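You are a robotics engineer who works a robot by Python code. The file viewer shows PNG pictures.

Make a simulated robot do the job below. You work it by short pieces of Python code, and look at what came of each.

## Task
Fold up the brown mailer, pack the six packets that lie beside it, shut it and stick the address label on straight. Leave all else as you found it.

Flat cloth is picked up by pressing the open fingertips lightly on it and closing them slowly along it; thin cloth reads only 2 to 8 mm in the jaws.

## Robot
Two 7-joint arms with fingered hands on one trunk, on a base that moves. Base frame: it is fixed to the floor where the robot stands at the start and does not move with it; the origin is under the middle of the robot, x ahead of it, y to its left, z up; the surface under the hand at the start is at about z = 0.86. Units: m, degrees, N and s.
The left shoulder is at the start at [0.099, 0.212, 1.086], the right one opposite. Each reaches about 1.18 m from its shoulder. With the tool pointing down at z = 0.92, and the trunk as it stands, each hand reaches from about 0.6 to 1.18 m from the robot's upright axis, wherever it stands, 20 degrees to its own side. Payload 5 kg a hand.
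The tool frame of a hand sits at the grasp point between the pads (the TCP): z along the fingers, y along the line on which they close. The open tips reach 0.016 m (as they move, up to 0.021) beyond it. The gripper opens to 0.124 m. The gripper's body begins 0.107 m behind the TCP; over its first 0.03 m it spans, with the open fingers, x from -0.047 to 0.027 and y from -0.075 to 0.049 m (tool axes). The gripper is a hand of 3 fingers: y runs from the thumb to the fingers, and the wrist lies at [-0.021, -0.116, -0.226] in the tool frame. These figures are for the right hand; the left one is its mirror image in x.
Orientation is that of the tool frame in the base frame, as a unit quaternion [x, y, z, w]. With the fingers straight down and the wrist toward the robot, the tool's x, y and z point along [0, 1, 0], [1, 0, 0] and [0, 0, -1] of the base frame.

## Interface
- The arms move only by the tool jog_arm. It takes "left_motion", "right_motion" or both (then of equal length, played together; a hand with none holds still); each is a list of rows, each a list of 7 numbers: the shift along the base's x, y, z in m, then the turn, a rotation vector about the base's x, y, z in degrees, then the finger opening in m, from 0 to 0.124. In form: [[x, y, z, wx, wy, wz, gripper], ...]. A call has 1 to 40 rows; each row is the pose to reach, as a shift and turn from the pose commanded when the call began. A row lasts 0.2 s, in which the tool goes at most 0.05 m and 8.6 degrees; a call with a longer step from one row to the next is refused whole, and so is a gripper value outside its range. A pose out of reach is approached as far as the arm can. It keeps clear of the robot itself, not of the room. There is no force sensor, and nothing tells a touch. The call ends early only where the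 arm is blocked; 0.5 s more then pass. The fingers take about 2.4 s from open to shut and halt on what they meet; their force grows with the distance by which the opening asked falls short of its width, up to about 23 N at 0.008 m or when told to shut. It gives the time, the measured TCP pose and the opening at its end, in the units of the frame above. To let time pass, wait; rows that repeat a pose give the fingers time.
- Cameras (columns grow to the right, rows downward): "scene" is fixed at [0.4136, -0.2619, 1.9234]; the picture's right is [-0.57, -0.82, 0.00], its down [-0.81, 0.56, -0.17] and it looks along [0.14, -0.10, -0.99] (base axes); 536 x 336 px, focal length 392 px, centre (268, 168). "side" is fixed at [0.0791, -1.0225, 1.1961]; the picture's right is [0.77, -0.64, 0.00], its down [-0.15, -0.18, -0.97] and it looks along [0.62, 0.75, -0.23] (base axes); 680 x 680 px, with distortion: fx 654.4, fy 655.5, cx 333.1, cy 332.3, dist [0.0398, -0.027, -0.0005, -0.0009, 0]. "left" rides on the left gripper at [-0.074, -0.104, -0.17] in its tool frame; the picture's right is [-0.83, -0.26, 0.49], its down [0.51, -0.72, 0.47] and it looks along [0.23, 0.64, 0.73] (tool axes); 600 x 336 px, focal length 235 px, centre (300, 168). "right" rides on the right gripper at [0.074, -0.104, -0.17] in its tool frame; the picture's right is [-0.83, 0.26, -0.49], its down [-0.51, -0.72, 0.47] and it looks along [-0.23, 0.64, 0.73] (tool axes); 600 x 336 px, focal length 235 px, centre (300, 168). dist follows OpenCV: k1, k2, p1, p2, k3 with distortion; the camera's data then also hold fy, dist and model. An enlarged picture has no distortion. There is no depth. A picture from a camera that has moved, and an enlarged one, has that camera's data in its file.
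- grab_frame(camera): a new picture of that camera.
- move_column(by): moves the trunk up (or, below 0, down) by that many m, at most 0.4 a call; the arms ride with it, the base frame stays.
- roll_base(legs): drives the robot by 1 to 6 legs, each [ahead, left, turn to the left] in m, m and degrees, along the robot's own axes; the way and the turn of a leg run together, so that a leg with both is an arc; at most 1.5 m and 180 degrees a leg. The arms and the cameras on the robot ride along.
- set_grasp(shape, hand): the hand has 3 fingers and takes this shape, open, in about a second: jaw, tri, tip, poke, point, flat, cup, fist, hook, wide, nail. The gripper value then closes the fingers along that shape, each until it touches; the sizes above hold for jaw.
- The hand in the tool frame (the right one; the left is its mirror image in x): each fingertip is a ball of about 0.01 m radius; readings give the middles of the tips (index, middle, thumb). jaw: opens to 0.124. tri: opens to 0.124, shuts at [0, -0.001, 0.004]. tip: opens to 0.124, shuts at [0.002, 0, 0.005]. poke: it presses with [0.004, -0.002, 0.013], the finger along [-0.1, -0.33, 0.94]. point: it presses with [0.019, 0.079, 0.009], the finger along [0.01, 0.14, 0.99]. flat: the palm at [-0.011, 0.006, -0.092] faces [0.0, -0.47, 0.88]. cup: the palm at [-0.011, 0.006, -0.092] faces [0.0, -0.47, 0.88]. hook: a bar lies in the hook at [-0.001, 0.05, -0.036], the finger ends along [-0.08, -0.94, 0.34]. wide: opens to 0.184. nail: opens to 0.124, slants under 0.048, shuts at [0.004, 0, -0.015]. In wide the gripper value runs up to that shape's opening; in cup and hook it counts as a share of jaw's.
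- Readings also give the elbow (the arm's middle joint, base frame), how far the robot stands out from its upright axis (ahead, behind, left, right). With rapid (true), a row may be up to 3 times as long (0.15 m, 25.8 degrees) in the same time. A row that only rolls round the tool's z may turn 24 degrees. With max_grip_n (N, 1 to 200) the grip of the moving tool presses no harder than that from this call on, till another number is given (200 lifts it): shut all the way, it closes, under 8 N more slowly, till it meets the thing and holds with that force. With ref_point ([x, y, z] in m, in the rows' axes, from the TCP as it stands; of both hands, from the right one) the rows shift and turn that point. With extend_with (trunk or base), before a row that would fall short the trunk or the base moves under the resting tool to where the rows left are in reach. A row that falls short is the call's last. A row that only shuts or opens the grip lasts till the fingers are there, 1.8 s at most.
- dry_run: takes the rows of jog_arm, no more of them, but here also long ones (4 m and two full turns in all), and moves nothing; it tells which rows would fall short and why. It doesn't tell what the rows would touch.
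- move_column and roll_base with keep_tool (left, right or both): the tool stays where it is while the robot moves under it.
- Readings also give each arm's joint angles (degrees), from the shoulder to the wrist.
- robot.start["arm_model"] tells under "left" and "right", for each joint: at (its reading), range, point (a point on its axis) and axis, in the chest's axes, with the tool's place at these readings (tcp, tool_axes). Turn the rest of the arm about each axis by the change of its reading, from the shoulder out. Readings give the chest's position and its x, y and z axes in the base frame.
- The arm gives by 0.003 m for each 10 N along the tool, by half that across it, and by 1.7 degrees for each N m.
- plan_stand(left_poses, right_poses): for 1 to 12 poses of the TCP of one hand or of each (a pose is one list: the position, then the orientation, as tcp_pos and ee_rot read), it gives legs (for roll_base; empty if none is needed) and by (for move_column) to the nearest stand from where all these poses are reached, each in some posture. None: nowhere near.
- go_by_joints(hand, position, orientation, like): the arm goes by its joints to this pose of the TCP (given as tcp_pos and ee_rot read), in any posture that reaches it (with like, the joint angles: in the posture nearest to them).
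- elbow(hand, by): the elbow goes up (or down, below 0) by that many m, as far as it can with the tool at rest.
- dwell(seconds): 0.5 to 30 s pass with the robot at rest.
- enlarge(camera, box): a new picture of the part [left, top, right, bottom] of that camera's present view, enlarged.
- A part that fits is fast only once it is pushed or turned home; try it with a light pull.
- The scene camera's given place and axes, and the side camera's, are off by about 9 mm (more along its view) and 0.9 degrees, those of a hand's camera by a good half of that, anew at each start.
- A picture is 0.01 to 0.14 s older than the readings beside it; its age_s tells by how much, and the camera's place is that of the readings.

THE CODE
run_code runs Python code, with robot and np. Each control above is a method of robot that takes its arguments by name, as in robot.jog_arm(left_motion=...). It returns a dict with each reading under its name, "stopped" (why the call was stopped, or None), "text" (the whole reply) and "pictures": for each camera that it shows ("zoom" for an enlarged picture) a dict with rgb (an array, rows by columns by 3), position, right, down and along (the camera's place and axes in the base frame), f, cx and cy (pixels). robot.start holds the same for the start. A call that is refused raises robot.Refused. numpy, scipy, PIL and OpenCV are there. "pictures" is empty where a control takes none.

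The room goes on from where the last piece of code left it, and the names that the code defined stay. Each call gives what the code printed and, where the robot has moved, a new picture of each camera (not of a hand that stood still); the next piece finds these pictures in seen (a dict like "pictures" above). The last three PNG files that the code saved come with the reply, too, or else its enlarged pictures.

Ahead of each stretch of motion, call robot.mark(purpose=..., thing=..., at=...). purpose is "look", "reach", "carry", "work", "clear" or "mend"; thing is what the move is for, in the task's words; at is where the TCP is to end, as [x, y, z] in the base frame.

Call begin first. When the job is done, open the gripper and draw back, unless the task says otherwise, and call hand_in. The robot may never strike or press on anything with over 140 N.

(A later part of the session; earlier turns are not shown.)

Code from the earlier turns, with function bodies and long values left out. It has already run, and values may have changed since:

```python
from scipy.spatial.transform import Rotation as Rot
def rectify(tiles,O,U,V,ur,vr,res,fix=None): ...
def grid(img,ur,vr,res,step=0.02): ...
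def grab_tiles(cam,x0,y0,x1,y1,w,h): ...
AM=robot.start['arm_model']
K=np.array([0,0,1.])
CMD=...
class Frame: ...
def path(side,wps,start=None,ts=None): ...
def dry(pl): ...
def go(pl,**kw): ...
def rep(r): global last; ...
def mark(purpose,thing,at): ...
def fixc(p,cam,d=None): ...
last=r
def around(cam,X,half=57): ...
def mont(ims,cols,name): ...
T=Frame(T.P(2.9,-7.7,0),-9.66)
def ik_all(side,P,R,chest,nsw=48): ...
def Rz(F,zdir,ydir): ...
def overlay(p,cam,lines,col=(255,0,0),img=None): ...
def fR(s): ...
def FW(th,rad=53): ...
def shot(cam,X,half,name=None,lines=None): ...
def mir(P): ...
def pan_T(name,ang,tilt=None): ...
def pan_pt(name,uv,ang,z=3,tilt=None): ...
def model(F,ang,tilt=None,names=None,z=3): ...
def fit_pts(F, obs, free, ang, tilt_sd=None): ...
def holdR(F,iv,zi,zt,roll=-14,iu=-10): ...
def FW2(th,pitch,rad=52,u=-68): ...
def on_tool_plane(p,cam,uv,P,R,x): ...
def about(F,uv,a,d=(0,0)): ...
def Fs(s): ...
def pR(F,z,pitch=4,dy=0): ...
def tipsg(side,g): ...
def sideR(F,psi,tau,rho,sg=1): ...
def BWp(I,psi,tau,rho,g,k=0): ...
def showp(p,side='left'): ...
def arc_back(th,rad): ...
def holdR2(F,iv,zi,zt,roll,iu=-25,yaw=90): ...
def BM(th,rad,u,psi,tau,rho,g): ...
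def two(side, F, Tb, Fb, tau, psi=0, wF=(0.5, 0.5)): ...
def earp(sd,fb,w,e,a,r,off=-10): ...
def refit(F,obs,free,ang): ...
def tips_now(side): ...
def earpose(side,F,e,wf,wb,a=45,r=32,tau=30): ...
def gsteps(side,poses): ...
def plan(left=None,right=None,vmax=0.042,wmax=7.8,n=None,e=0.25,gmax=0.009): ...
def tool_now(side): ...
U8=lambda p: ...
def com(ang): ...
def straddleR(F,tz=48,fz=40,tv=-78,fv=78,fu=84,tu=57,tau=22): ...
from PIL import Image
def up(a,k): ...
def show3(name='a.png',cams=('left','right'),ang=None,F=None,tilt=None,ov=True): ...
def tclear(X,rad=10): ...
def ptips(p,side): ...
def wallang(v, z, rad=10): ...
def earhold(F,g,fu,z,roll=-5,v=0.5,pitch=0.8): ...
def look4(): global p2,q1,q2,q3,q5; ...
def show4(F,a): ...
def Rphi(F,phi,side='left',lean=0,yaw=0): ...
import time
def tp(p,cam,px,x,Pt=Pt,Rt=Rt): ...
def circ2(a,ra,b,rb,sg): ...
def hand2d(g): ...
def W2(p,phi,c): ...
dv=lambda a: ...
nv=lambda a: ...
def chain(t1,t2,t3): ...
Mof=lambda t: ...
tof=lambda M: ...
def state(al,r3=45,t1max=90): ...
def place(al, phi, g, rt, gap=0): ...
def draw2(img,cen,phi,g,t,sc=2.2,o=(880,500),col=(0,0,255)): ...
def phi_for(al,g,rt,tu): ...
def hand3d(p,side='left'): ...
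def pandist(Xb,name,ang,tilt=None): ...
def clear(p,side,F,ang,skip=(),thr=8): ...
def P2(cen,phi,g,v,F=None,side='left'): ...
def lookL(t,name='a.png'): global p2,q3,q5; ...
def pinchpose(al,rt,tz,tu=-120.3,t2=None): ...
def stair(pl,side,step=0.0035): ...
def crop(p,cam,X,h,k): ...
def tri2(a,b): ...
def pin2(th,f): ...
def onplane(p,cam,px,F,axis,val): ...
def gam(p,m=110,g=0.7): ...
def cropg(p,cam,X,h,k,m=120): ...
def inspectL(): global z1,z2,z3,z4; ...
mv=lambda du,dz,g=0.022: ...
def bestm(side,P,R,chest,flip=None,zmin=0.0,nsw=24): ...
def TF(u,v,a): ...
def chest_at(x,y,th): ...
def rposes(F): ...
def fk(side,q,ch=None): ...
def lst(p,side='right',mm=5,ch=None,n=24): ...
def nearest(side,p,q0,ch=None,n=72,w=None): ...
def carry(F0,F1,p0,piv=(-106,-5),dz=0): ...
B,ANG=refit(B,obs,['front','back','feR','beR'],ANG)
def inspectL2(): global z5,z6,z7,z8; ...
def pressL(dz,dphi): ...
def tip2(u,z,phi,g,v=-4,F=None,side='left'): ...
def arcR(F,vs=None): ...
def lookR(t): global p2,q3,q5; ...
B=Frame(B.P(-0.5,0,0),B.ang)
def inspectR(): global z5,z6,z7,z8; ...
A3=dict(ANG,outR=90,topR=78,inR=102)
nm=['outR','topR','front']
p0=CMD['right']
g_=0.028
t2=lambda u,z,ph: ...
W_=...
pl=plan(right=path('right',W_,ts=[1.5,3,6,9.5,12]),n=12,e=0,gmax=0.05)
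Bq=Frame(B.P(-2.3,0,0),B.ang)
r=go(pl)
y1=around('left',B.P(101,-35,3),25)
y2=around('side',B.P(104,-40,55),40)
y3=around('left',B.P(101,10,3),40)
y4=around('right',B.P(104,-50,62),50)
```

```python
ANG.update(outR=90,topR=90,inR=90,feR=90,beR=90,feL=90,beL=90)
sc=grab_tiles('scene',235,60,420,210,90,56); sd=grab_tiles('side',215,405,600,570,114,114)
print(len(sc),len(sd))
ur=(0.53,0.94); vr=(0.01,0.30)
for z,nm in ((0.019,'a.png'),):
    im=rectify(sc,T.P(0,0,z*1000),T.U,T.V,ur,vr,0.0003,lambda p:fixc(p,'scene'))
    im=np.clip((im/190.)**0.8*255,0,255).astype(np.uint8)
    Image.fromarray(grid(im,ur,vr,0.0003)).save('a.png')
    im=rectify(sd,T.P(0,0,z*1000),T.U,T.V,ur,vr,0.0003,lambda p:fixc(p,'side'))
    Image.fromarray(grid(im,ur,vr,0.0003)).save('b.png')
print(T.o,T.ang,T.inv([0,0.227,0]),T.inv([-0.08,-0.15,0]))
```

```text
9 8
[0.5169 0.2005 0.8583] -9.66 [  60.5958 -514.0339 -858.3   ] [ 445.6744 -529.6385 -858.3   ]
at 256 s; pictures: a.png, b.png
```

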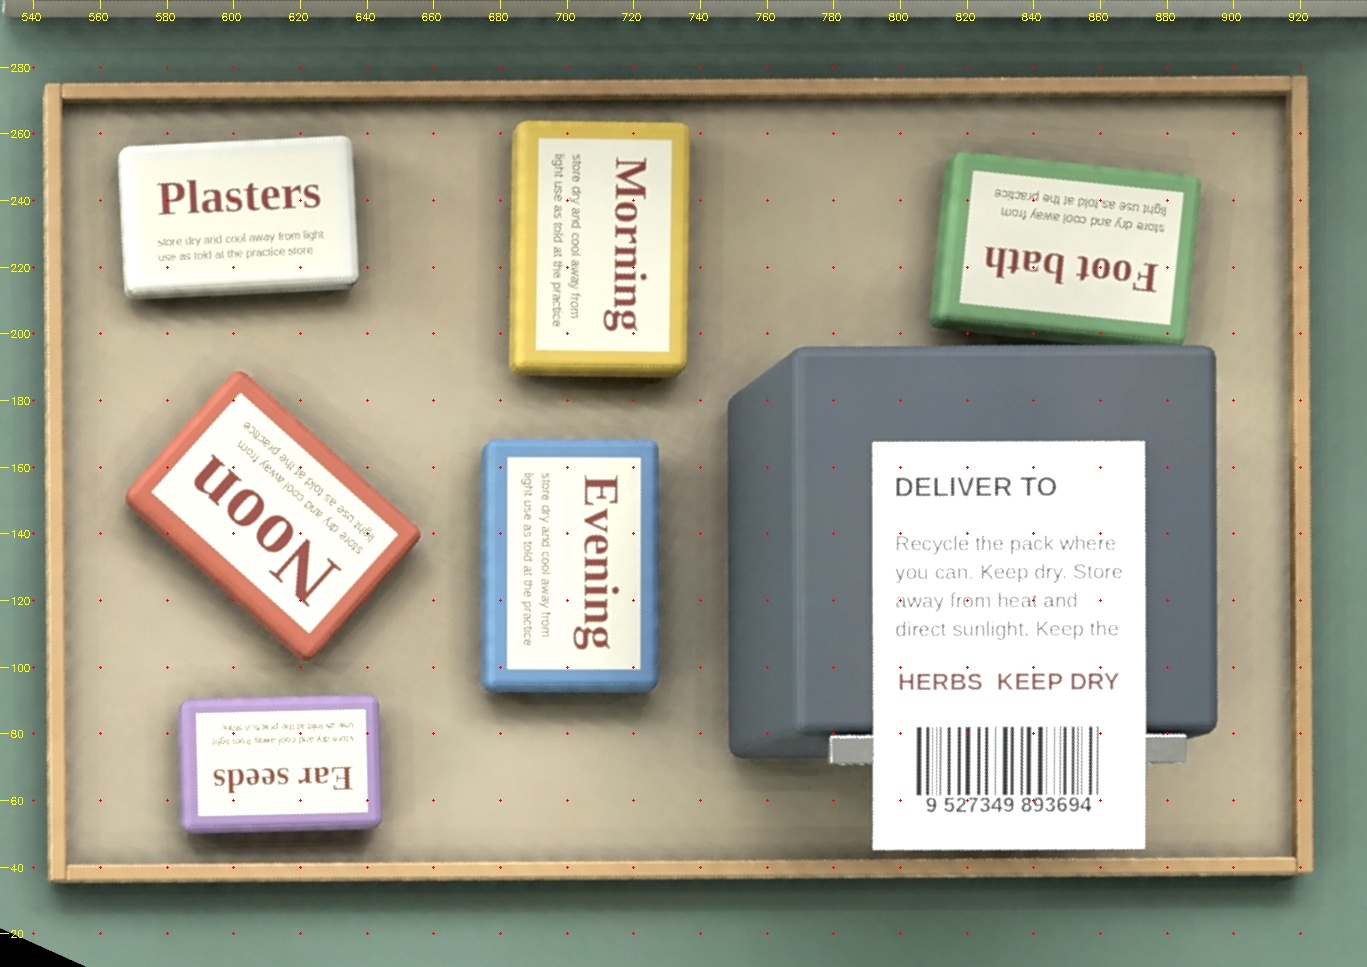

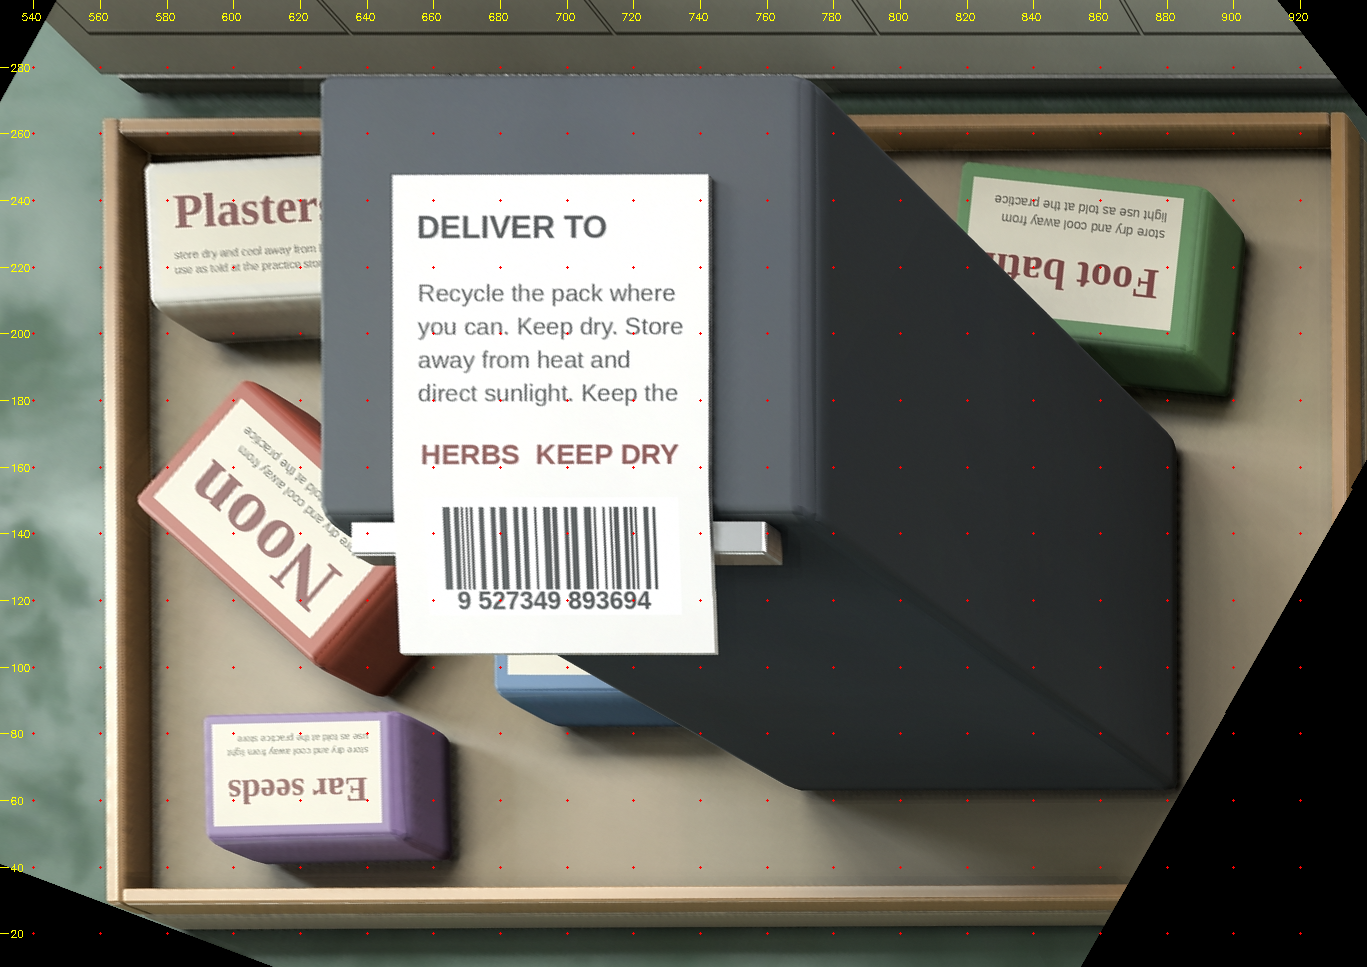

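```python
cs=fixc(sc[0],'scene')['position']; cd=fixc(sd[0],'side')['position']
def rp(px): return T.P(530+px[0]*0.3,300-px[1]*0.3,19)
def tr(a,b):
    A=np.zeros((3,3)); c=np.zeros(3); ds=[]
    for o,X in ((cs,rp(a)),(cd,rp(b))):
        d=X-o; d/=np.linalg.norm(d); M=np.eye(3)-np.outer(d,d); A+=M; c+=M@o; ds.append((o,M))
    X=np.linalg.solve(A,c); return T.inv(X).round(1),round(np.linalg.norm(ds[0][1]@(X-ds[0][0]))*2000,1)
for n,a,b in [('plast',(158,181),(175,194)),('noon',(151,492),(153,499)),('ear',(196,712),(213,724)),('ear',(364,709),(382,720)),('eve',(507,668),(508,673)),('foot',(974,171),(974,178)),('foot',(1171,324),(1170,331)),
  ('labTL',(873,442),(392,175)),('labTR',(1145,441),(709,175)),('labBL',(873,849),(400,653)),('labBR',(1145,849),(718,654)),('rimTL',(44,85),(104,120)),('rimTR',(1307,77),(1345,113)),('barL',(830,763),(352,552)),('barR',(1186,763),(766,552)),('dispFR',(1215,730),(812,512)),('dispBR',(1215,349),(812,78))]:
    print(n,*tr(a,b))
print(T.inv(cs),T.inv(cd))
y1=around('side',T.P(830,70,72),45); y2=around('side',T.P(615,80,10),35); y3=around('side',T.P(850,220,10),35)
mont([U8(y1),U8(y2),U8(y3)],2,'a.png')
```

```text
plast [577.4 245.8  16.6] 1.0
noon [575.  151.7  18.6] 1.6
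ear [588.8  85.9  16.5] 1.5
ear [639.4  87.1  16.3] 1.0
eve [681.9  99.1  18.7] 1.2
foot [821.8 248.1  18.7] 1.6
foot [880.8 202.1  18.8] 1.8
labTL [772.  155.1  83.1] 1.7
labTR [848.5 155.3  83. ] 1.9
labBL [772.3  40.4  82.2] 1.9
labBR [849.   40.5  82. ] 1.9
rimTL [543.6 276.5  11. ] 0.7
rimTR [925.1 278.7  11.1] 1.0
barL [760.3  64.9  82. ] 1.5
barR [860.7  64.9  82. ] 1.4
dispFR [869.8  75.1  80.7] 0.3
dispBR [869.5 182.1  80.5] 1.0
[ 475.5267  -20.7846 1062.3221] [1286.7976 -232.8083  348.1468]
at 256 s; pictures: a.png
```

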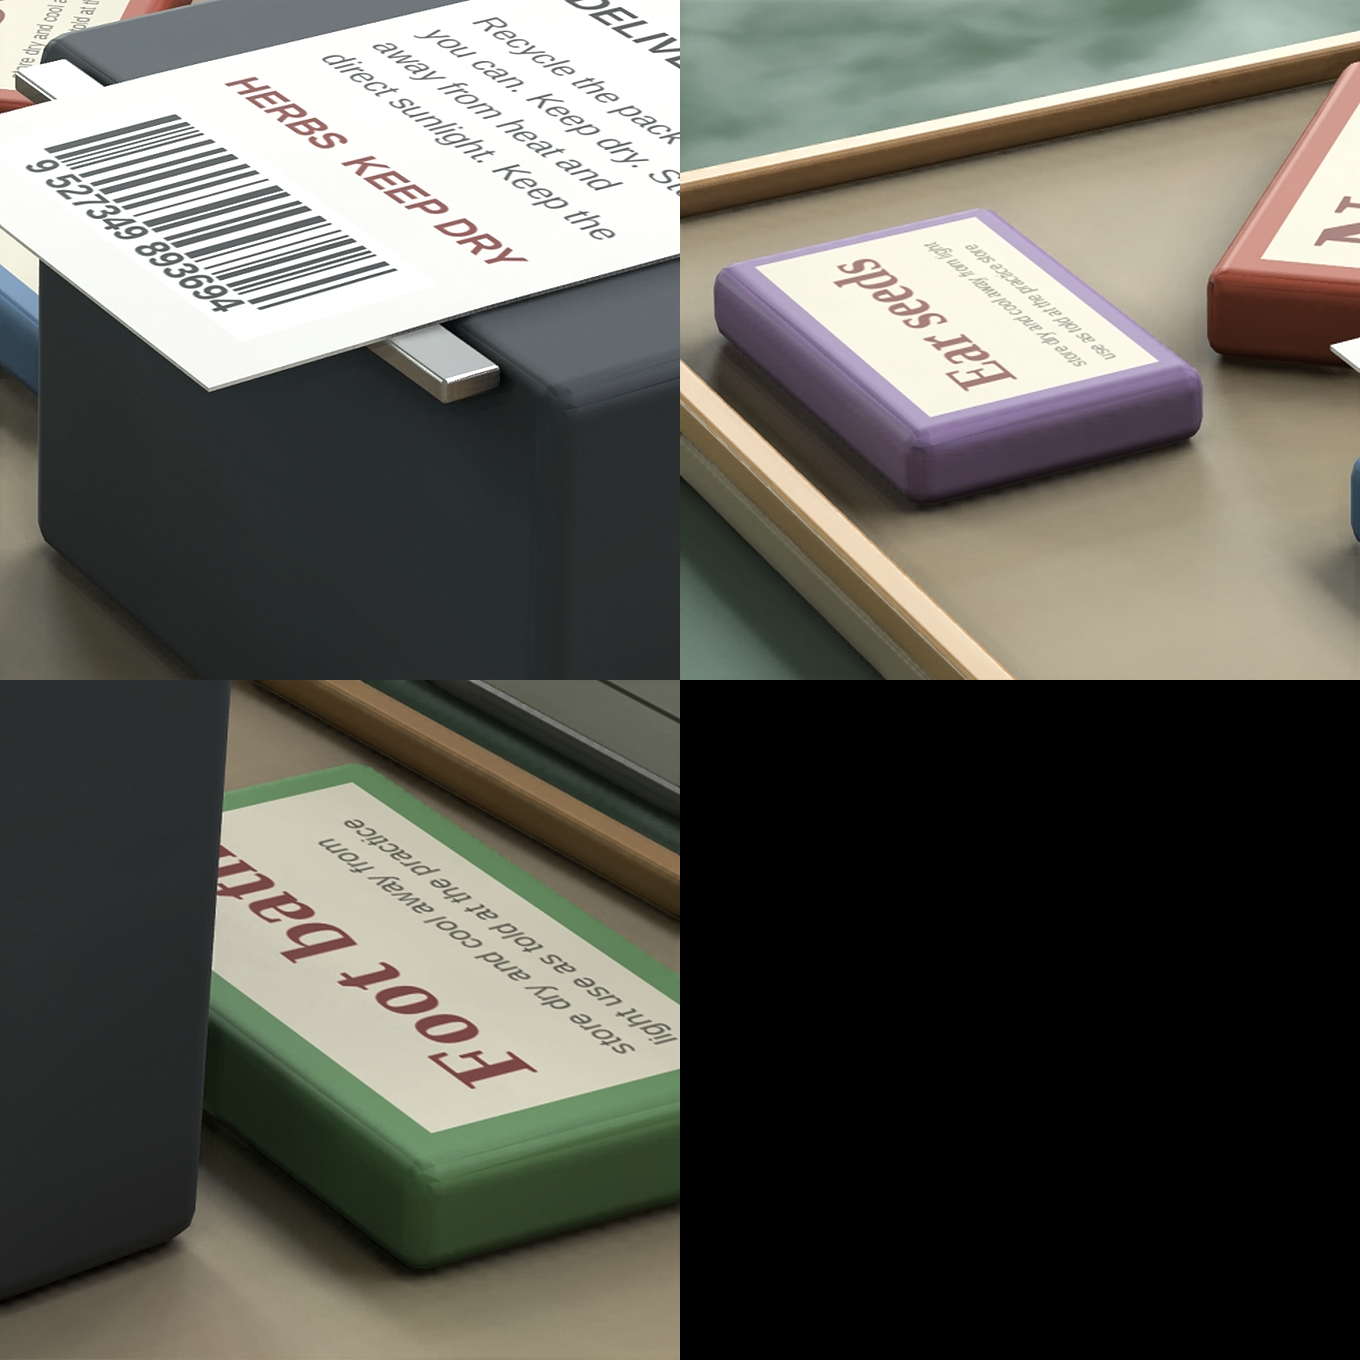

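```python
PK={'foot':(851.6,225.7,84.3,75,52,14),'plast':(601.4,235.2,92.5,70,45,12),'morn':(710.9,226.5,89.2,52,75,14),'eve':(702.2,131.1,0,75,52,14),'noon':(611.9,145.3,47.8,75,52,14),'ear':(614,71.1,91,60,40,12)}
pS=robot.grab_frame(camera='scene')['pictures']['scene']; pD=robot.grab_frame(camera='side')['pictures']['side']
print('card top left',T.inv(tri2(('scene',pS,(204,22)),('side',pD,(467,229)))).round(0),'bottom left',T.inv(tri2(('scene',pS,(240,118)),('side',pD,(381,412)))).round(0))
for g in (0.04,0.052,0.06,0.075,0.083):
    h=hand2d(g); print(g,[(p.round(0).tolist(),r) for p,r in h['F']],[(p.round(0).tolist(),r) for p,r in h['T'][1:]],[p.round(1).tolist() for p,r in h['N']])
def Rside(F,side,psi,tau):
    # hand from the side: z along -+u turned by psi toward +v, pitched down by tau; y level, toward the back
    s=1 if side=='right' else -1; p_,t_=np.radians([psi,tau])
    return Rz(F,(-s*np.cos(p_)*np.cos(t_),np.sin(p_)*np.cos(t_),-np.sin(t_)),(s*np.sin(p_),np.cos(p_),0))
def needs(F):
    R_=[(k,T.P(v[0],v[1],22),T.R(v[2])) for k,v in PK.items()]
    R_+=[('A',F.P(27,20,22),F.R(90)),('B',F.P(-52,0,22),F.R(0)),('d0',F.P(135,67,145),Rside(F,'right',10,25)),('d1',F.P(98,30,145),Rside(F,'right',60,25)),('d2',F.P(98,-20,100),Rside(F,'right',60,25)),
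      ('tk0',F.P(0,-55,185),F.R(0,60)),('tk1',F.P(0,-75,95),F.R(0,80)),('lab',T.P(810,50,83),T.R(0,60)),('lab2',F.P(0,-55,80),F.R(0,60)),('prs',F.P(0,20,75),F.R(0,20))]
    L_=[('d0',F.P(-135,67,145),Rside(F,'left',10,25)),('d1',F.P(-98,30,145),Rside(F,'left',60,25)),('d2',F.P(-98,-20,100),Rside(F,'left',60,25)),('hold',F.P(-60,10,120),F.R(-70,20)),('tk0',F.P(0,-55,185),F.R(0,60)),('tk1',F.P(0,-75,95),F.R(0,80))]
    return R_,L_
FD=TF(400,125,0)
for ur_,vr_,th in ((400,-520,0),(460,-520,0),(520,-520,0),(460,-580,0),(520,-580,0),(460,-640,0),(400,-560,-8)):
    X=T.P(ur_,vr_,0); ch=chest_at(X[0],X[1],T.ang+th); R_,L_=needs(FD)
    print((ur_,vr_,th),'R',{n:int(bestm('right',P,R,ch,False,0.95)[0]) for n,P,R in R_},'L',{n:int(bestm('left',P,R,ch,False,0.95)[0]) for n,P,R in L_})
```

```text
card top left [534. 450. 269.] bottom left [535. 300.   5.]
0.04 [([41.0, -94.0], 12), ([56.0, -39.0], 11), ([46.0, -8.0], 9.5), ([30.0, 5.0], 9.5)] [([-42.0, -60.0], 14), ([-45.0, -19.0], 11), ([-31.0, 3.0], 9.5)] [[23.8, 17.2], [-24.7, 14.2]]
0.052 [([41.0, -94.0], 12), ([60.0, -40.0], 11), ([52.0, -9.0], 9.5), ([36.0, 5.0], 9.5)] [([-44.0, -61.0], 14), ([-49.0, -20.0], 11), ([-37.0, 3.0], 9.5)] [[30.8, 17.6], [-31.6, 15.2]]
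0.06 [([41.0, -94.0], 12), ([63.0, -41.0], 11), ([55.0, -9.0], 9.5), ([40.0, 5.0], 9.5)] [([-46.0, -61.0], 14), ([-51.0, -20.0], 11), ([-41.0, 4.0], 9.5)] [[35.6, 17.8], [-36.4, 16.0]]
0.075 [([41.0, -94.0], 12), ([67.0, -43.0], 11), ([61.0, -11.0], 9.5), ([48.0, 5.0], 9.5)] [([-48.0, -62.0], 14), ([-54.0, -21.0], 11), ([-48.0, 4.0], 9.5)] [[44.8, 18.1], [-45.7, 16.8]]
0.083 [([41.0, -94.0], 12), ([70.0, -45.0], 11), ([65.0, -12.0], 9.5), ([52.0, 5.0], 9.5)] [([-50.0, -63.0], 14), ([-56.0, -22.0], 11), ([-52.0, 4.0], 9.5)] [[49.9, 18.1], [-50.9, 16.9]]
(400, -520, 0) R {'foot': 46, 'plast': 53, 'morn': 48, 'eve': 30, 'noon': 40, 'ear': 42, 'A': 53, 'B': 35, 'd0': 36, 'd1': 18, 'd2': 17, 'tk0': 14, 'tk1': 32, 'lab': 25, 'lab2': 24, 'prs': 26} L {'d0': 36, 'd1': 19, 'd2': 17, 'hold': 37, 'tk0': 14, 'tk1': 33}
(460, -520, 0) R {'foot': 49, 'plast': 52, 'morn': 52, 'eve': 29, 'noon': 39, 'ear': 41, 'A': 54, 'B': 35, 'd0': 34, 'd1': 21, 'd2': 19, 'tk0': 18, 'tk1': 28, 'lab': 21, 'lab2': 28, 'prs': 29} L {'d0': 38, 'd1': 17, 'd2': 15, 'hold': 38, 'tk0': 11, 'tk1': 30}
(520, -520, 0) R {'foot': 50, 'plast': 53, 'morn': 56, 'eve': 28, 'noon': 38, 'ear': 40, 'A': 49, 'B': 35, 'd0': 34, 'd1': 24, 'd2': 18, 'tk0': 21, 'tk1': 22, 'lab': 19, 'lab2': 25, 'prs': 30} L {'d0': 41, 'd1': 17, 'd2': 15, 'hold': 40, 'tk0': 9, 'tk1': 28}
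(460, -580, 0) R {'foot': 45, 'plast': 52, 'morn': 48, 'eve': 38, 'noon': 48, 'ear': 51, 'A': 50, 'B': 41, 'd0': 43, 'd1': 28, 'd2': 20, 'tk0': 24, 'tk1': 28, 'lab': 27, 'lab2': 34, 'prs': 36} L {'d0': 47, 'd1': 25, 'd2': 22, 'hold': 48, 'tk0': 17, 'tk1': 35}
(520, -580, 0) R {'foot': 46, 'plast': 49, 'morn': 53, 'eve': 37, 'noon': 48, 'ear': 50, 'A': 44, 'B': 34, 'd0': 43, 'd1': 26, 'd2': 16, 'tk0': 28, 'tk1': 23, 'lab': 24, 'lab2': 28, 'prs': 34} L {'d0': 50, 'd1': 24, 'd2': 22, 'hold': 50, 'tk0': 15, 'tk1': 34}
(460, -640, 0) R {'foot': 0, 'plast': 31, 'morn': 32, 'eve': 47, 'noon': 59, 'ear': 54, 'A': 44, 'B': 39, 'd0': 53, 'd1': 29, 'd2': 18, 'tk0': 30, 'tk1': 40, 'lab': 33, 'lab2': 40, 'prs': 42} L {'d0': 57, 'd1': 33, 'd2': 30, 'hold': 59, 'tk0': 24, 'tk1': 39}
(400, -560, -8) R {'foot': 32, 'plast': 47, 'morn': 45, 'eve': 40, 'noon': 51, 'ear': 52, 'A': 47, 'B': 39, 'd0': 46, 'd1': 27, 'd2': 23, 'tk0': 21, 'tk1': 36, 'lab': 31, 'lab2': 31, 'prs': 35} L {'d0': 37, 'd1': 20, 'd2': 18, 'hold': 39, 'tk0': 15, 'tk1': 33}
at 256 s; pictures: none, as the robot has not moved
```

```python
B=Frame(B.P(-1.0,0,0),B.ang); FD=TF(400,135,1.5)
g_=0.028
WL=[tip2(-101,80,20,g_),tip2(-88,83,14,g_),P2((-105.5,57),6,g_,-4),P2((-106,41),3,g_,-4)]
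RR=(T.P(500,-10,185),T.R(94,5),0.05)
WR=[tip2(-100.5,82,20,g_,-2,B,'right'),(B.P(140,-12,115),CMD['right'][1],0.032),RR]
pl=plan(left=path('left',WL,ts=[2.5,4.5,8,10]),right=path('right',WR,ts=[2.5,5,10]),n=10,e=0.1,gmax=0.02)
for p,q in zip(pl['left'],pl['right']): print(B.inv(p[0]).round(0),clear(p,'left',B,ANG,skip=('feL','beL'),thr=4),B.inv(q[0]).round(0),clear(q,'right',B,ANG,skip=('feR','beR'),thr=6))
e_=pl['left'][-1]; grip=(e_[0]+K*0.001,e_[1],0.0); pl['left']+=[grip]; pl['right']+=[pl['right'][-1]]
Fs_,fl=carry(B,FD,grip,piv=(-106,-4),dz=0.0005)
dry({'left':pl['left']+[fl(s) for s in np.linspace(0.1,1,10)],'right':pl['right']+[pl['right'][-1]]*10})
print([c for c in [clear(RR,'right',Fs_(s),ANG,thr=40) for s in np.linspace(0,1,8)]])
```

```text
[-125.   -4.   68.] ['md-outL -0', 'md-topL -4', 'md-inL -3'] [124.  -2.  66.] ['md-outR -1', 'ix-topR -6', 'md-inR -5']
[-125.   -4.   74.] ['nail-outL 4', 'nail-topL -1', 'nail-inL -1'] [124.  -2.  73.] ['md-outR 4', 'nail-topR -0', 'nail-inR -1']
[-124.   -4.   78.] ['nail-topL 0', 'nail-inL 2'] [125.  -3.  83.] ['nail-topR 5']
[-116.   -4.   82.] [] [131.  -8.  98.] []
[-111.   -4.   81.] [] [140. -12. 115.] []
[-108.   -4.   75.] [] [153. -10. 130.] []
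[-106.   -4.   65.] [] [172.  -4. 145.] []
[-106.   -4.   56.] [] [197.   6. 160.] []
[-106.   -4.   47.] [] [227.  20. 175.] []
[-106.   -4.   41.] [] [251.  33. 185.] []
21 rows: every row is in reach
left fingertips at the last pose, as now bent (base frame): [[0.583, -0.132, 0.897], [0.607, -0.136, 0.897], [0.598, -0.086, 0.895]]
right fingertips at the last pose, as now bent (base frame): [[0.418, -0.266, 1.041], [0.442, -0.268, 1.042], [0.421, -0.315, 1.038]]
[[], [], [], [], [], [], [], []]
at 256 s; pictures: scene, side
```

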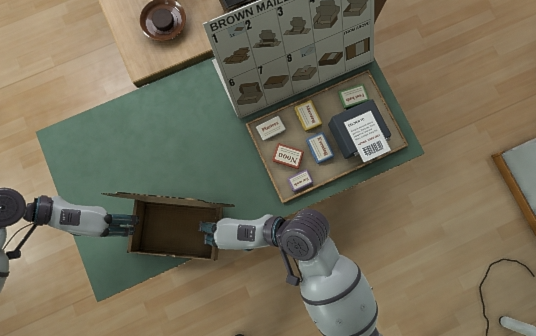

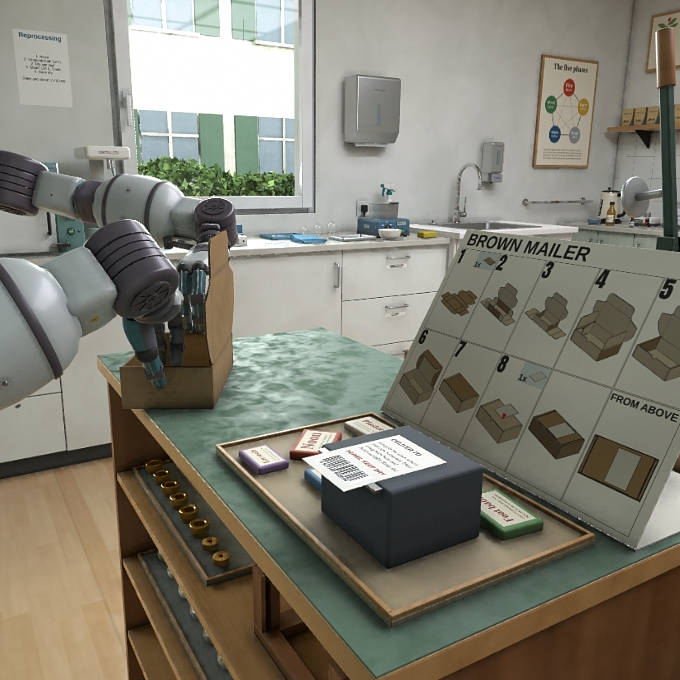

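```python
WL=[tip2(-101.5,83,20,g_),tip2(-88,85,14,g_),P2((-105.5,58),6,g_,-4),P2((-106,41),3,g_,-4)]
pl=plan(left=path('left',WL,ts=[2.5,4.5,8,10]),right=path('right',WR,ts=[2.5,5,10]),n=10,e=0.1,gmax=0.02)
e_=pl['left'][-1]; grip=(e_[0]+K*0.001,e_[1],0.0); pl['left']+=[grip]; pl['right']+=[pl['right'][-1]]
mark('reach','brown mailer',grip[0]); r=go(pl); time.sleep(0.8); tool_now('left')
z1=around('scene',B.P(0,0,30),75); z2=around('right',B.P(-101,0,10),60); z3=around('left',B.P(101,-20,10),50)
mont([up(overlay(z1,'scene',model(B,ANG),img=gam(z1,170)),1.28),up(gam(z2,150),1.15),up(gam(z3,150),1.15)],2,'a.png')
```

```text
t 259.6 stopped None
  left tcp [-107.    -3.9   39.9] err [-1.   0.1 -2.1] [-0.3  0.1  0.4] g 0.0056 q [90.2, 7.2, -95.4, 69.1, 118.5, -65.3, -78.1]
     tips(box) [[-97.1, -12.4, 35.5], [-96.4, 10.6, 35.5], [-120.1, -4.1, 35.8]] tool [[-8.5, 9.6, 4.9], [14.5, 10.5, 4.9], [-0.1, -13.3, 3.4]]
  right tcp [250.9  33.9 184.4] err [ 0.3  1.1 -0.6] [ 0.  -0.2  0. ] g 0.0474 q [1.0, 60.3, 29.7, 107.6, 107.3, -100.1, -71.2]
     tips(box) [[227.0, 7.5, 181.6], [212.9, 28.2, 182.2], [280.5, 53.1, 177.3]] tool [[8.7, 34.2, 5.7], [-16.3, 34.5, 5.1], [0.4, -35.7, 4.1]]
[[-9.0, 9.0, 5.0], [15.0, 11.0, 4.0], [0.0, -14.0, 3.0]] 0.0 [[-97.0, -13.0, 38.0], [-95.0, 11.0, 39.0], [-120.0, -4.0, 39.0]]
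at 260 s; pictures: scene, right, left, side, a.png
```

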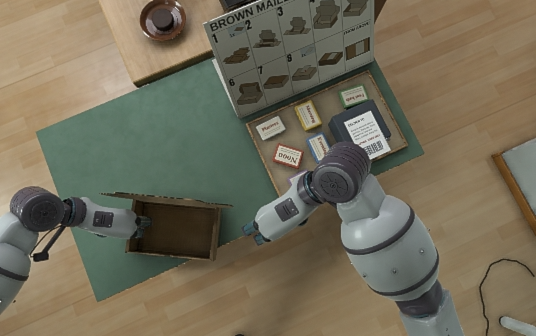

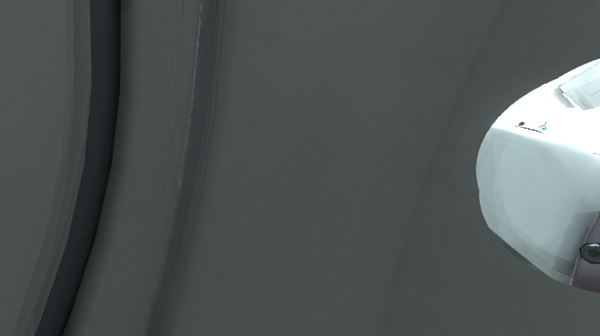

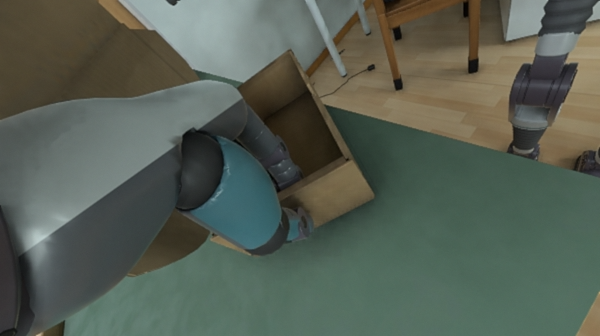

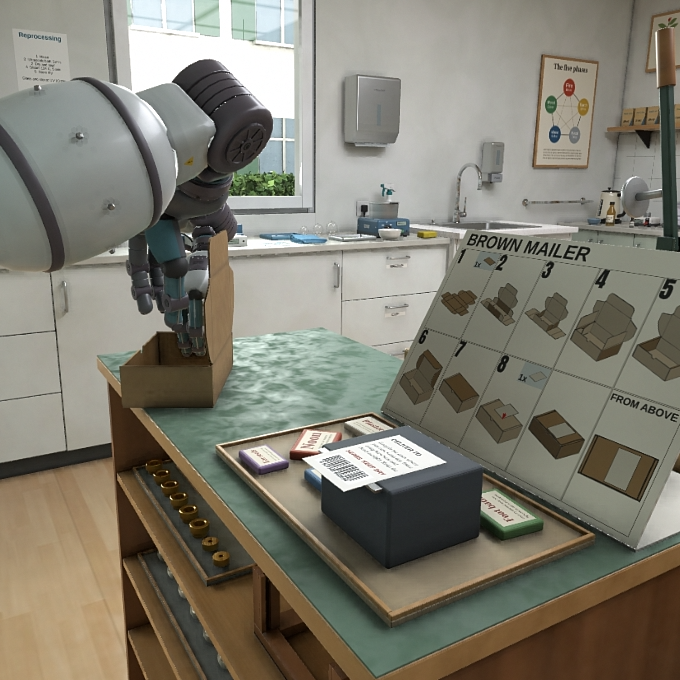

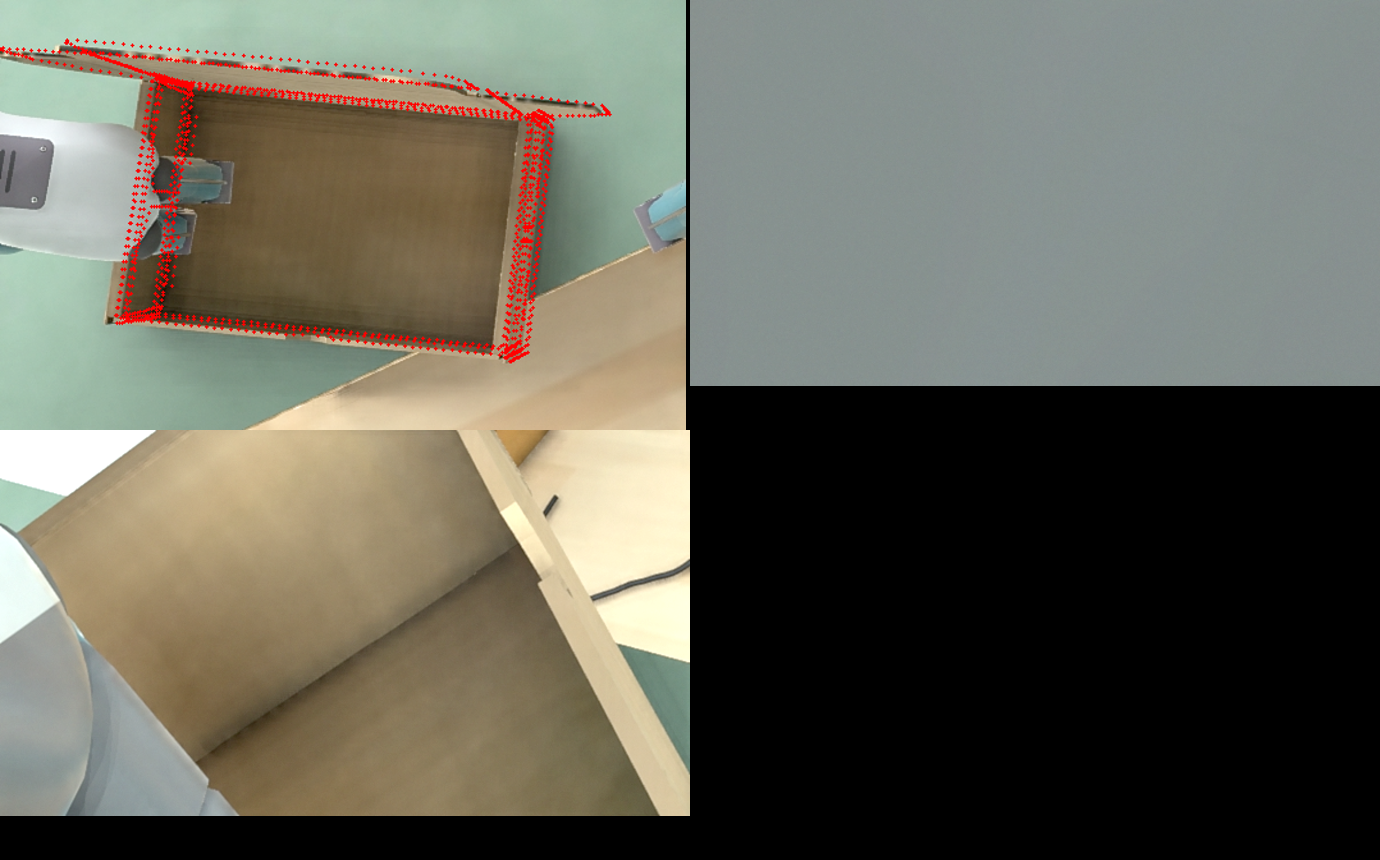

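```python
B=Frame(B.P(-3,-1,0),B.ang)
Fs_,fl=carry(B,FD,CMD['left'],piv=(-104,-3),dz=0.0)
pl=plan(left=fl,wmax=4.5,vmax=0.02,e=0.25); print(len(pl['left'])); dry(pl)
mark('carry','brown mailer',pl['left'][-1][0]); B=FD; r=go(pl); time.sleep(0.3)
z1=around('scene',B.P(0,0,30),75); z2=around('side',B.P(0,0,60),130)
mont([up(overlay(z1,'scene',model(B,ANG),img=gam(z1,170)),1.28),overlay(z2,'side',model(B,ANG))],2,'a.png')
```

```text
9
9 rows: every row is in reach
left fingertips at the last pose, as now bent (base frame): [[0.585, -0.122, 0.896], [0.608, -0.126, 0.897], [0.596, -0.101, 0.897]]
t 261.9 stopped None
  left tcp [-103.8   -3.1   41.7] err [-0.8 -0.1 -0.3] [-0.5  0.2  0.1] g 0.0043 q [95.1, 0.8, -104.4, 75.7, 105.5, -37.9, -33.9]
     tips(box) [[-93.9, -12.6, 37.4], [-91.6, 10.9, 37.5], [-116.9, -3.3, 37.7]] tool [[-9.4, 9.7, 4.9], [14.1, 12.0, 4.7], [-0.1, -13.3, 3.4]]
  right tcp [  97.2 -146.9  184. ] err [ 1.1  0.7 -1. ] [-0.1 -0.2  0. ] g 0.0474 q [1.1, 60.4, 29.9, 107.6, 107.4, -100.1, -71.1]
     tips(box) [[63.1, -157.1, 181.2], [61.7, -132.1, 181.8], [132.4, -145.7, 176.9]] tool [[8.7, 34.2, 5.7], [-16.3, 34.5, 5.1], [0.4, -35.7, 4.1]]
at 262 s; pictures: scene, left, side, a.png
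```

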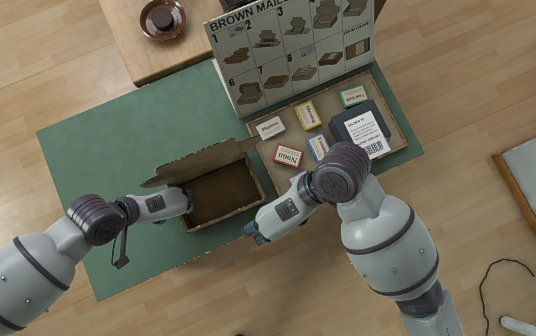

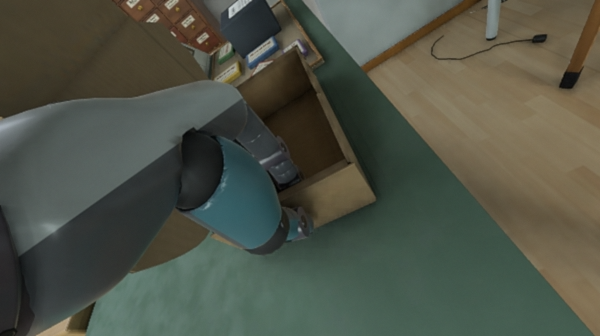

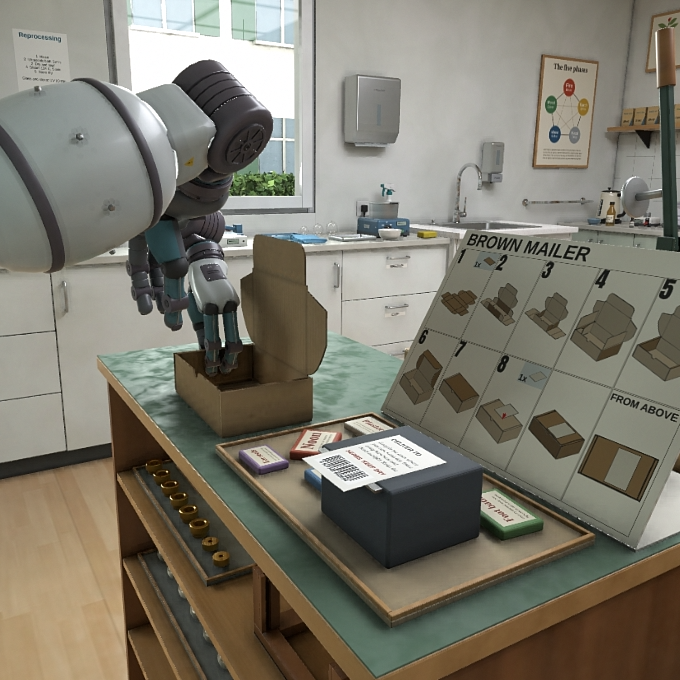

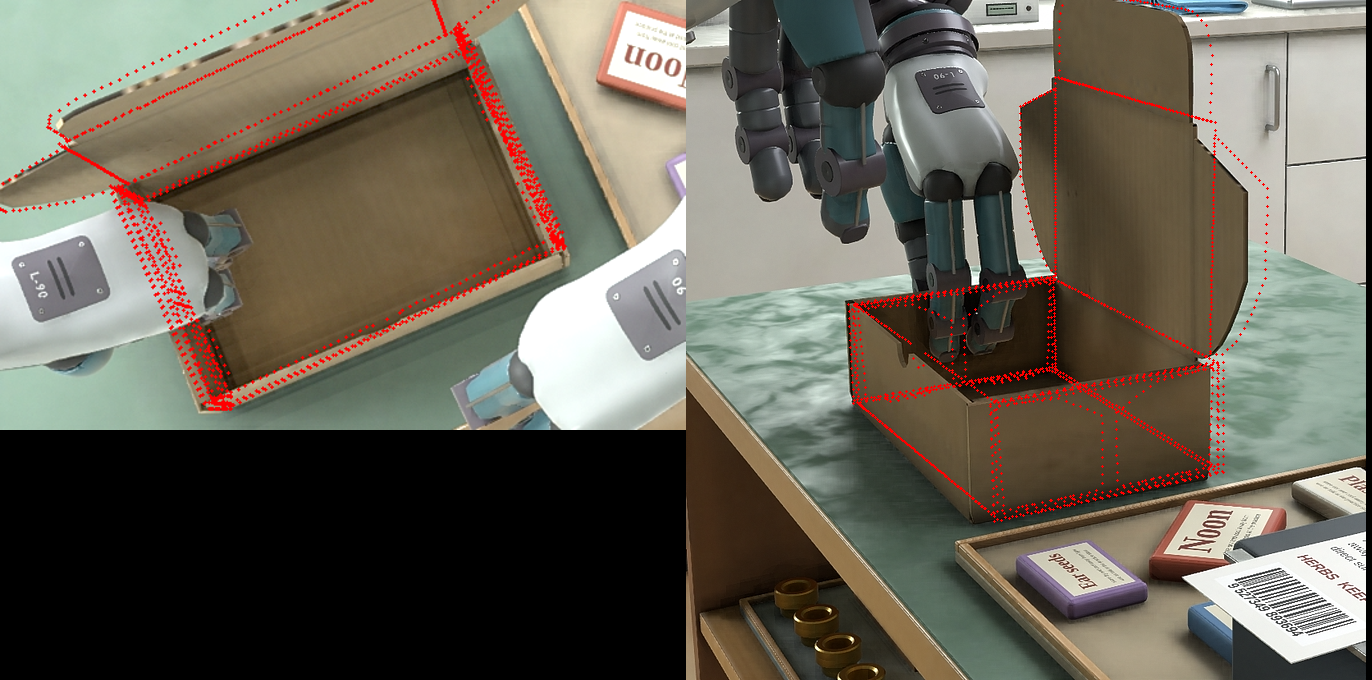

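```python
B=Frame(FD.P(0,-5.5,0),FD.ang-2.4); g_=0.028
p0=CMD['left']
WL=[(p0[0]+K*0.001,p0[1],0.026),(p0[0]+K*0.028,p0[1],g_),tip2(-100,97,14,g_,-4),tip2(-165,105,33,g_,-10)]
pl=plan(left=path('left',WL,ts=[2,4,6.5,10]),n=10,e=0.1,gmax=0.03); pl['left']=[(p,R,g_) for p,R,g in pl['left']]
for p in pl['left']: print(B.inv(p[0]).round(0),clear(p,'left',B,ANG,skip=('feL','beL'),thr=5))
X=T.P(450,-590,0); chN=chest_at(X[0],X[1],T.ang); print(X)
for s,p in (('left',pl['left'][-1]),('right',CMD['right'])):
    print(s,bestm(s,p[0],p[1],chN,False,0.95)); print(nearest(s,p,np.array(last[s+'_joint angles']),chN))
dry(pl);
```

```text
[-103.   -2.   42.] []
[-103.   -2.   43.] []
[-103.   -2.   52.] []
[-103.   -2.   69.] []
[-108.   -2.   83.] []
[-119.   -3.   95.] []
[-132.   -5.   96.] []
[-149.   -6.   96.] []
[-170.   -8.   96.] []
[-188.  -10.   96.] []
[-0.1402 -0.1441  0.8583]
left (np.float64(48.64319691629504), array([ 82.3356,  52.2831, -85.7249,  71.7228, -23.8083,  66.3568,  78.9798]), array([0.2823, 0.3617, 1.2195]))
(np.float64(2.5633115800666815), array([  86.9414,   52.3025,  -93.5011,   71.7228,  161.4367,  -65.2631, -104.1204]), array([0.2895, 0.3606, 1.2391]))
right (np.float64(33.18348445993837), array([ 114.0198,   47.5786, -111.6982,  110.8165,  122.7434,  -41.072 ,  -50.5388]), array([ 0.1442, -0.7414,  1.3818]))
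(np.float64(16.219933812468255), array([ 50.9149,  24.821 , -24.8497, 110.8165,  78.1861, -98.7801, -39.7037]), array([ 0.107 , -0.5894,  1.003 ]))
10 rows: every row is in reach
left fingertips at the last pose, as now bent (base frame): [[0.591, -0.038, 0.956], [0.615, -0.044, 0.957], [0.604, -0.019, 0.945]]
at 262 s; pictures: scene, side
```

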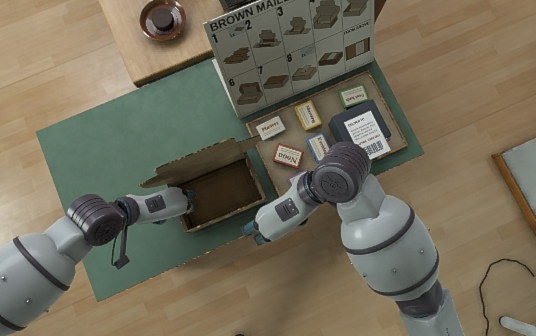

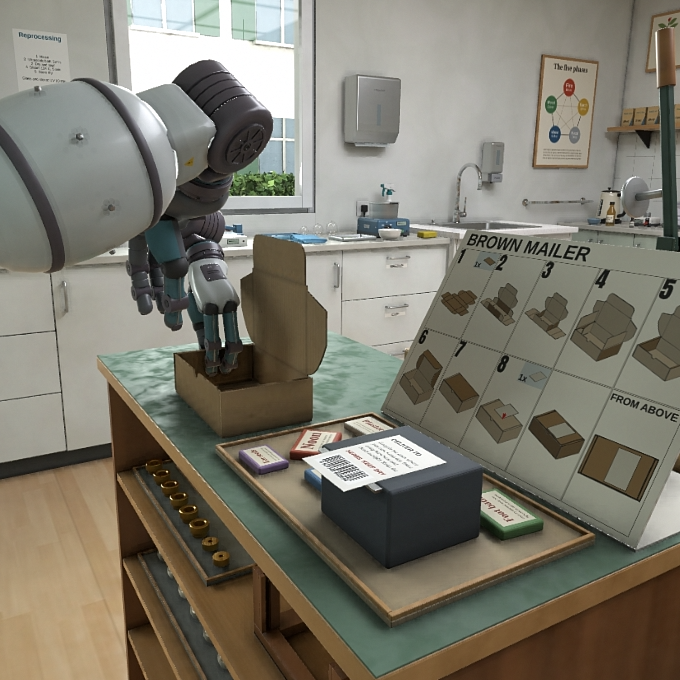

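```python
def branches(side,P,R,ch,zmin=0.93):
    o=[]
    S_=[x for x in ik_all(side,P,R,ch,36) if x[2][2]>zmin and x[2][2]<1.42]
    for sg in (-1,1):
        s=[x for x in S_ if np.sign(x[1][5])==sg]
        if s: b=max(s,key=lambda x:x[0]); o.append('%d %s z%.2f'%(b[0],b[1].round(0).astype(int).tolist(),b[2][2]))
        else: o.append('-')
    return ' | '.join(o)
R_,L_=needs(B)
R_+=[('tu0',B.P(0,67,235),B.R(0,10)),('tu1',B.P(0,30,200),B.R(0,80))]
L_=[('hov',pl['left'][-1][0],pl['left'][-1][1]),('prs',*tip2(-104,76,20,0.028,-20)[:2])]+L_[:3]+[('back',B.P(-40,50,85),Rz(B,(0.9,0.25,-0.3),(0,60,-73)))]
for n,P,R in R_: print('R',n,branches('right',P,R,chN))
for n,P,R in L_: print('L',n,branches('left',P,R,chN))
print(AM['left']['range'])
```

```text
R foot 39 [84, 41, -77, 44, 118, -75, -92] z1.21 | 41 [93, 41, -102, 44, -42, 69, 83] z1.25
R plast 47 [86, 30, -83, 54, 115, -67, -79] z1.20 | 51 [91, 30, -94, 54, -55, 63, 98] z1.23
R morn 43 [82, 37, -75, 54, 111, -72, -82] z1.19 | 47 [93, 37, -99, 54, -49, 64, 93] z1.25
R eve 39 [95, 54, -106, 105, 39, -51, 74] z1.28 | 22 [107, 51, -122, 105, -141, 46, -98] z1.33
R noon 50 [86, 49, -92, 94, 77, -38, -2] z1.23 | 22 [42, 18, -12, 94, -137, 83, 150] z0.95
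R ear 52 [86, 49, -91, 91, 110, -53, -62] z1.23 | 52 [86, 49, -91, 91, -70, 53, 118] z1.23
R A 50 [89, 28, -93, 76, 108, -50, -53] z1.22 | 44 [89, 28, -93, 76, -72, 50, 127] z1.22
R B 41 [93, 18, -104, 94, 38, -71, 92] z1.24 | 26 [100, 16, -113, 94, -138, 66, -82] z1.29
R d0 45 [67, 51, -71, 99, 41, -14, 100] z1.15 | 42 [43, 37, -33, 99, -121, 33, -119] z1.01
R d1 29 [41, 26, -48, 114, -24, -77, 137] z0.96 | 8 [41, 26, -48, 114, 156, 77, -43] z0.96
R d2 27 [38, 29, -53, 117, -29, -78, 144] z0.95 | 12 [38, 29, -53, 117, 151, 78, -36] z0.95
R tk0 25 [65, 29, -86, 119, -46, -89, 88] z1.06 | 25 [65, 29, -86, 119, 134, 89, -92] z1.06
R tk1 36 [44, 25, -78, 101, -86, -79, 102] z0.95 | 36 [44, 25, -78, 101, 94, 79, -78] z0.95
R lab 28 [59, 73, -92, 116, -64, -66, 131] z1.21 | 28 [59, 73, -92, 116, 116, 66, -49] z1.21
R lab2 35 [48, 26, -77, 109, -60, -77, 91] z0.97 | 35 [48, 26, -77, 109, 120, 77, -89] z0.97
R prs 37 [89, 26, -100, 105, 13, -78, 97] z1.21 | 9 [117, 12, -136, 105, -154, 67, -51] z1.41
R tu0 41 [109, 25, -100, 100, 44, -74, 87] z1.36 | 31 [116, 23, -110, 100, -132, 68, -88] z1.42
R tu1 42 [52, 23, -70, 101, -75, -70, 97] z0.99 | 42 [52, 23, -70, 101, 105, 70, -83] z0.99
L hov 34 [57, 43, -37, 72, 123, -80, -84] z1.09 | 49 [87, 52, -94, 72, -19, 65, 76] z1.24
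L prs 45 [66, 46, -57, 81, 118, -67, -76] z1.13 | 58 [83, 50, -86, 81, -42, 56, 94] z1.22
L d0 49 [36, 29, -10, 94, 71, -49, 36] z0.96 | 42 [92, 58, -104, 94, 59, 5, 95] z1.27
L d1 27 [30, 27, -29, 117, -19, -65, 125] z0.93 | 2 [30, 27, -29, 117, 161, 65, -55] z0.93
L d2 24 [30, 37, -41, 120, -23, -67, 141] z0.97 | 7 [30, 37, -41, 120, 157, 67, -39] z0.97
L back 44 [39, 28, -24, 99, 49, -63, 104] z0.96 | 42 [77, 50, -84, 99, -121, 30, -45] z1.19
[[-66.0, 170.0], [-23.0, 147.0], [-147.0, 147.0], [2.0, 144.0], [-164.0, 164.0], [-115.0, 115.0], [-172.0, 172.0]]
at 262 s; pictures: none, as the robot has not moved
```

```python
mark('clear','brown mailer',pl['left'][-1][0]); r=go(pl)
mark('reach','six packets',CMD['right'][0])
r=robot.roll_base(legs=[[-0.107,-0.381,-9.66]],keep_tool='both')
def rebase(r):
    for s in ('left','right'): CMD[s]=[np.array(r[s+'_tcp_pos']),Rot.from_quat(r[s+'_ee_rot']),CMD[s][2]]
rep(r); print(r['robot x, y, heading'],r['left_elbow'],r['right_elbow'],r['text'][:200])
rebase(r)
z1=around('scene',B.P(0,0,30),75); z2=around('side',B.P(0,0,60),130); z3=around('left',B.P(0,0,30),170)
mont([up(overlay(z1,'scene',model(B,ANG),img=gam(z1,170)),1.28),overlay(z2,'side',model(B,ANG)),up(overlay(z3,'left',model(B,ANG),img=gam(z3,170)),1.15)],2,'a.png')
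```

```text
t 266.1 stopped None
  left tcp [-188.8   -9.7   96.5] err [-1.1  0.3  0.1] [-0.2  0.4  0.2] g 0.0281 q [76.1, 19.3, -80.3, 85.0, 123.7, -39.6, -68.3]
     tips(box) [[-165.7, -18.6, 105.8], [-166.3, 6.2, 104.7], [-208.7, -9.7, 80.4]] tool [[-9.0, 24.5, 4.6], [15.8, 23.5, 5.2], [0.1, -25.4, 2.9]]
  right tcp [ 103.2 -137.2  184. ] err [ 1.1  0.8 -1. ] [-0.1 -0.2  0. ] g 0.0474 q [1.1, 60.4, 29.9, 107.6, 107.4, -100.1, -71.1]
     tips(box) [[69.5, -148.8, 181.2], [67.1, -123.9, 181.8], [138.3, -134.5, 176.9]] tool [[8.7, 34.2, 5.7], [-16.3, 34.5, 5.1], [0.4, -35.7, 4.1]]
t 274.8 stopped None
  left tcp [-189.9   -9.5   96.3] err [-2.2  0.5 -0.1] [-0.6  0.2 -0.1] g 0.0281 q [69.8, 50.2, -63.9, 71.9, 141.6, -71.0, -92.2]
     tips(box) [[-166.8, -18.5, 105.8], [-167.3, 6.3, 104.5], [-209.7, -9.5, 80.1]] tool [[-9.0, 24.5, 4.6], [15.8, 23.5, 5.2], [0.1, -25.4, 2.9]]
  right tcp [ 101.8 -137.1  184.6] err [-0.2  0.8 -0.4] [-0.1  0.3 -0.3] g 0.0474 q [55.0, 31.9, -32.7, 110.9, 83.6, -90.2, -38.3]
     tips(box) [[68.1, -148.5, 182.1], [65.8, -123.6, 182.7], [136.9, -134.7, 177.2]] tool [[8.7, 34.2, 5.7], [-16.3, 34.5, 5.1], [0.4, -35.7, 4.1]]
[-0.1411, -0.1417, -9.6] [0.2657, 0.3582, 1.1605] [0.1067, -0.6363, 1.0412] clock: 274.8
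left_tcp_pos: [0.6029, -0.0273, 0.9546]
left_ee_rot: [0.955, -0.088, -0.031, 0.281]
left_gripper_width: 0.0281
left_shape: wide
left_fingertips: [[-0.009, 0.0245, 0.0046], [0.0158, 0.0235
at 275 s; pictures: scene, left, side, a.png
```

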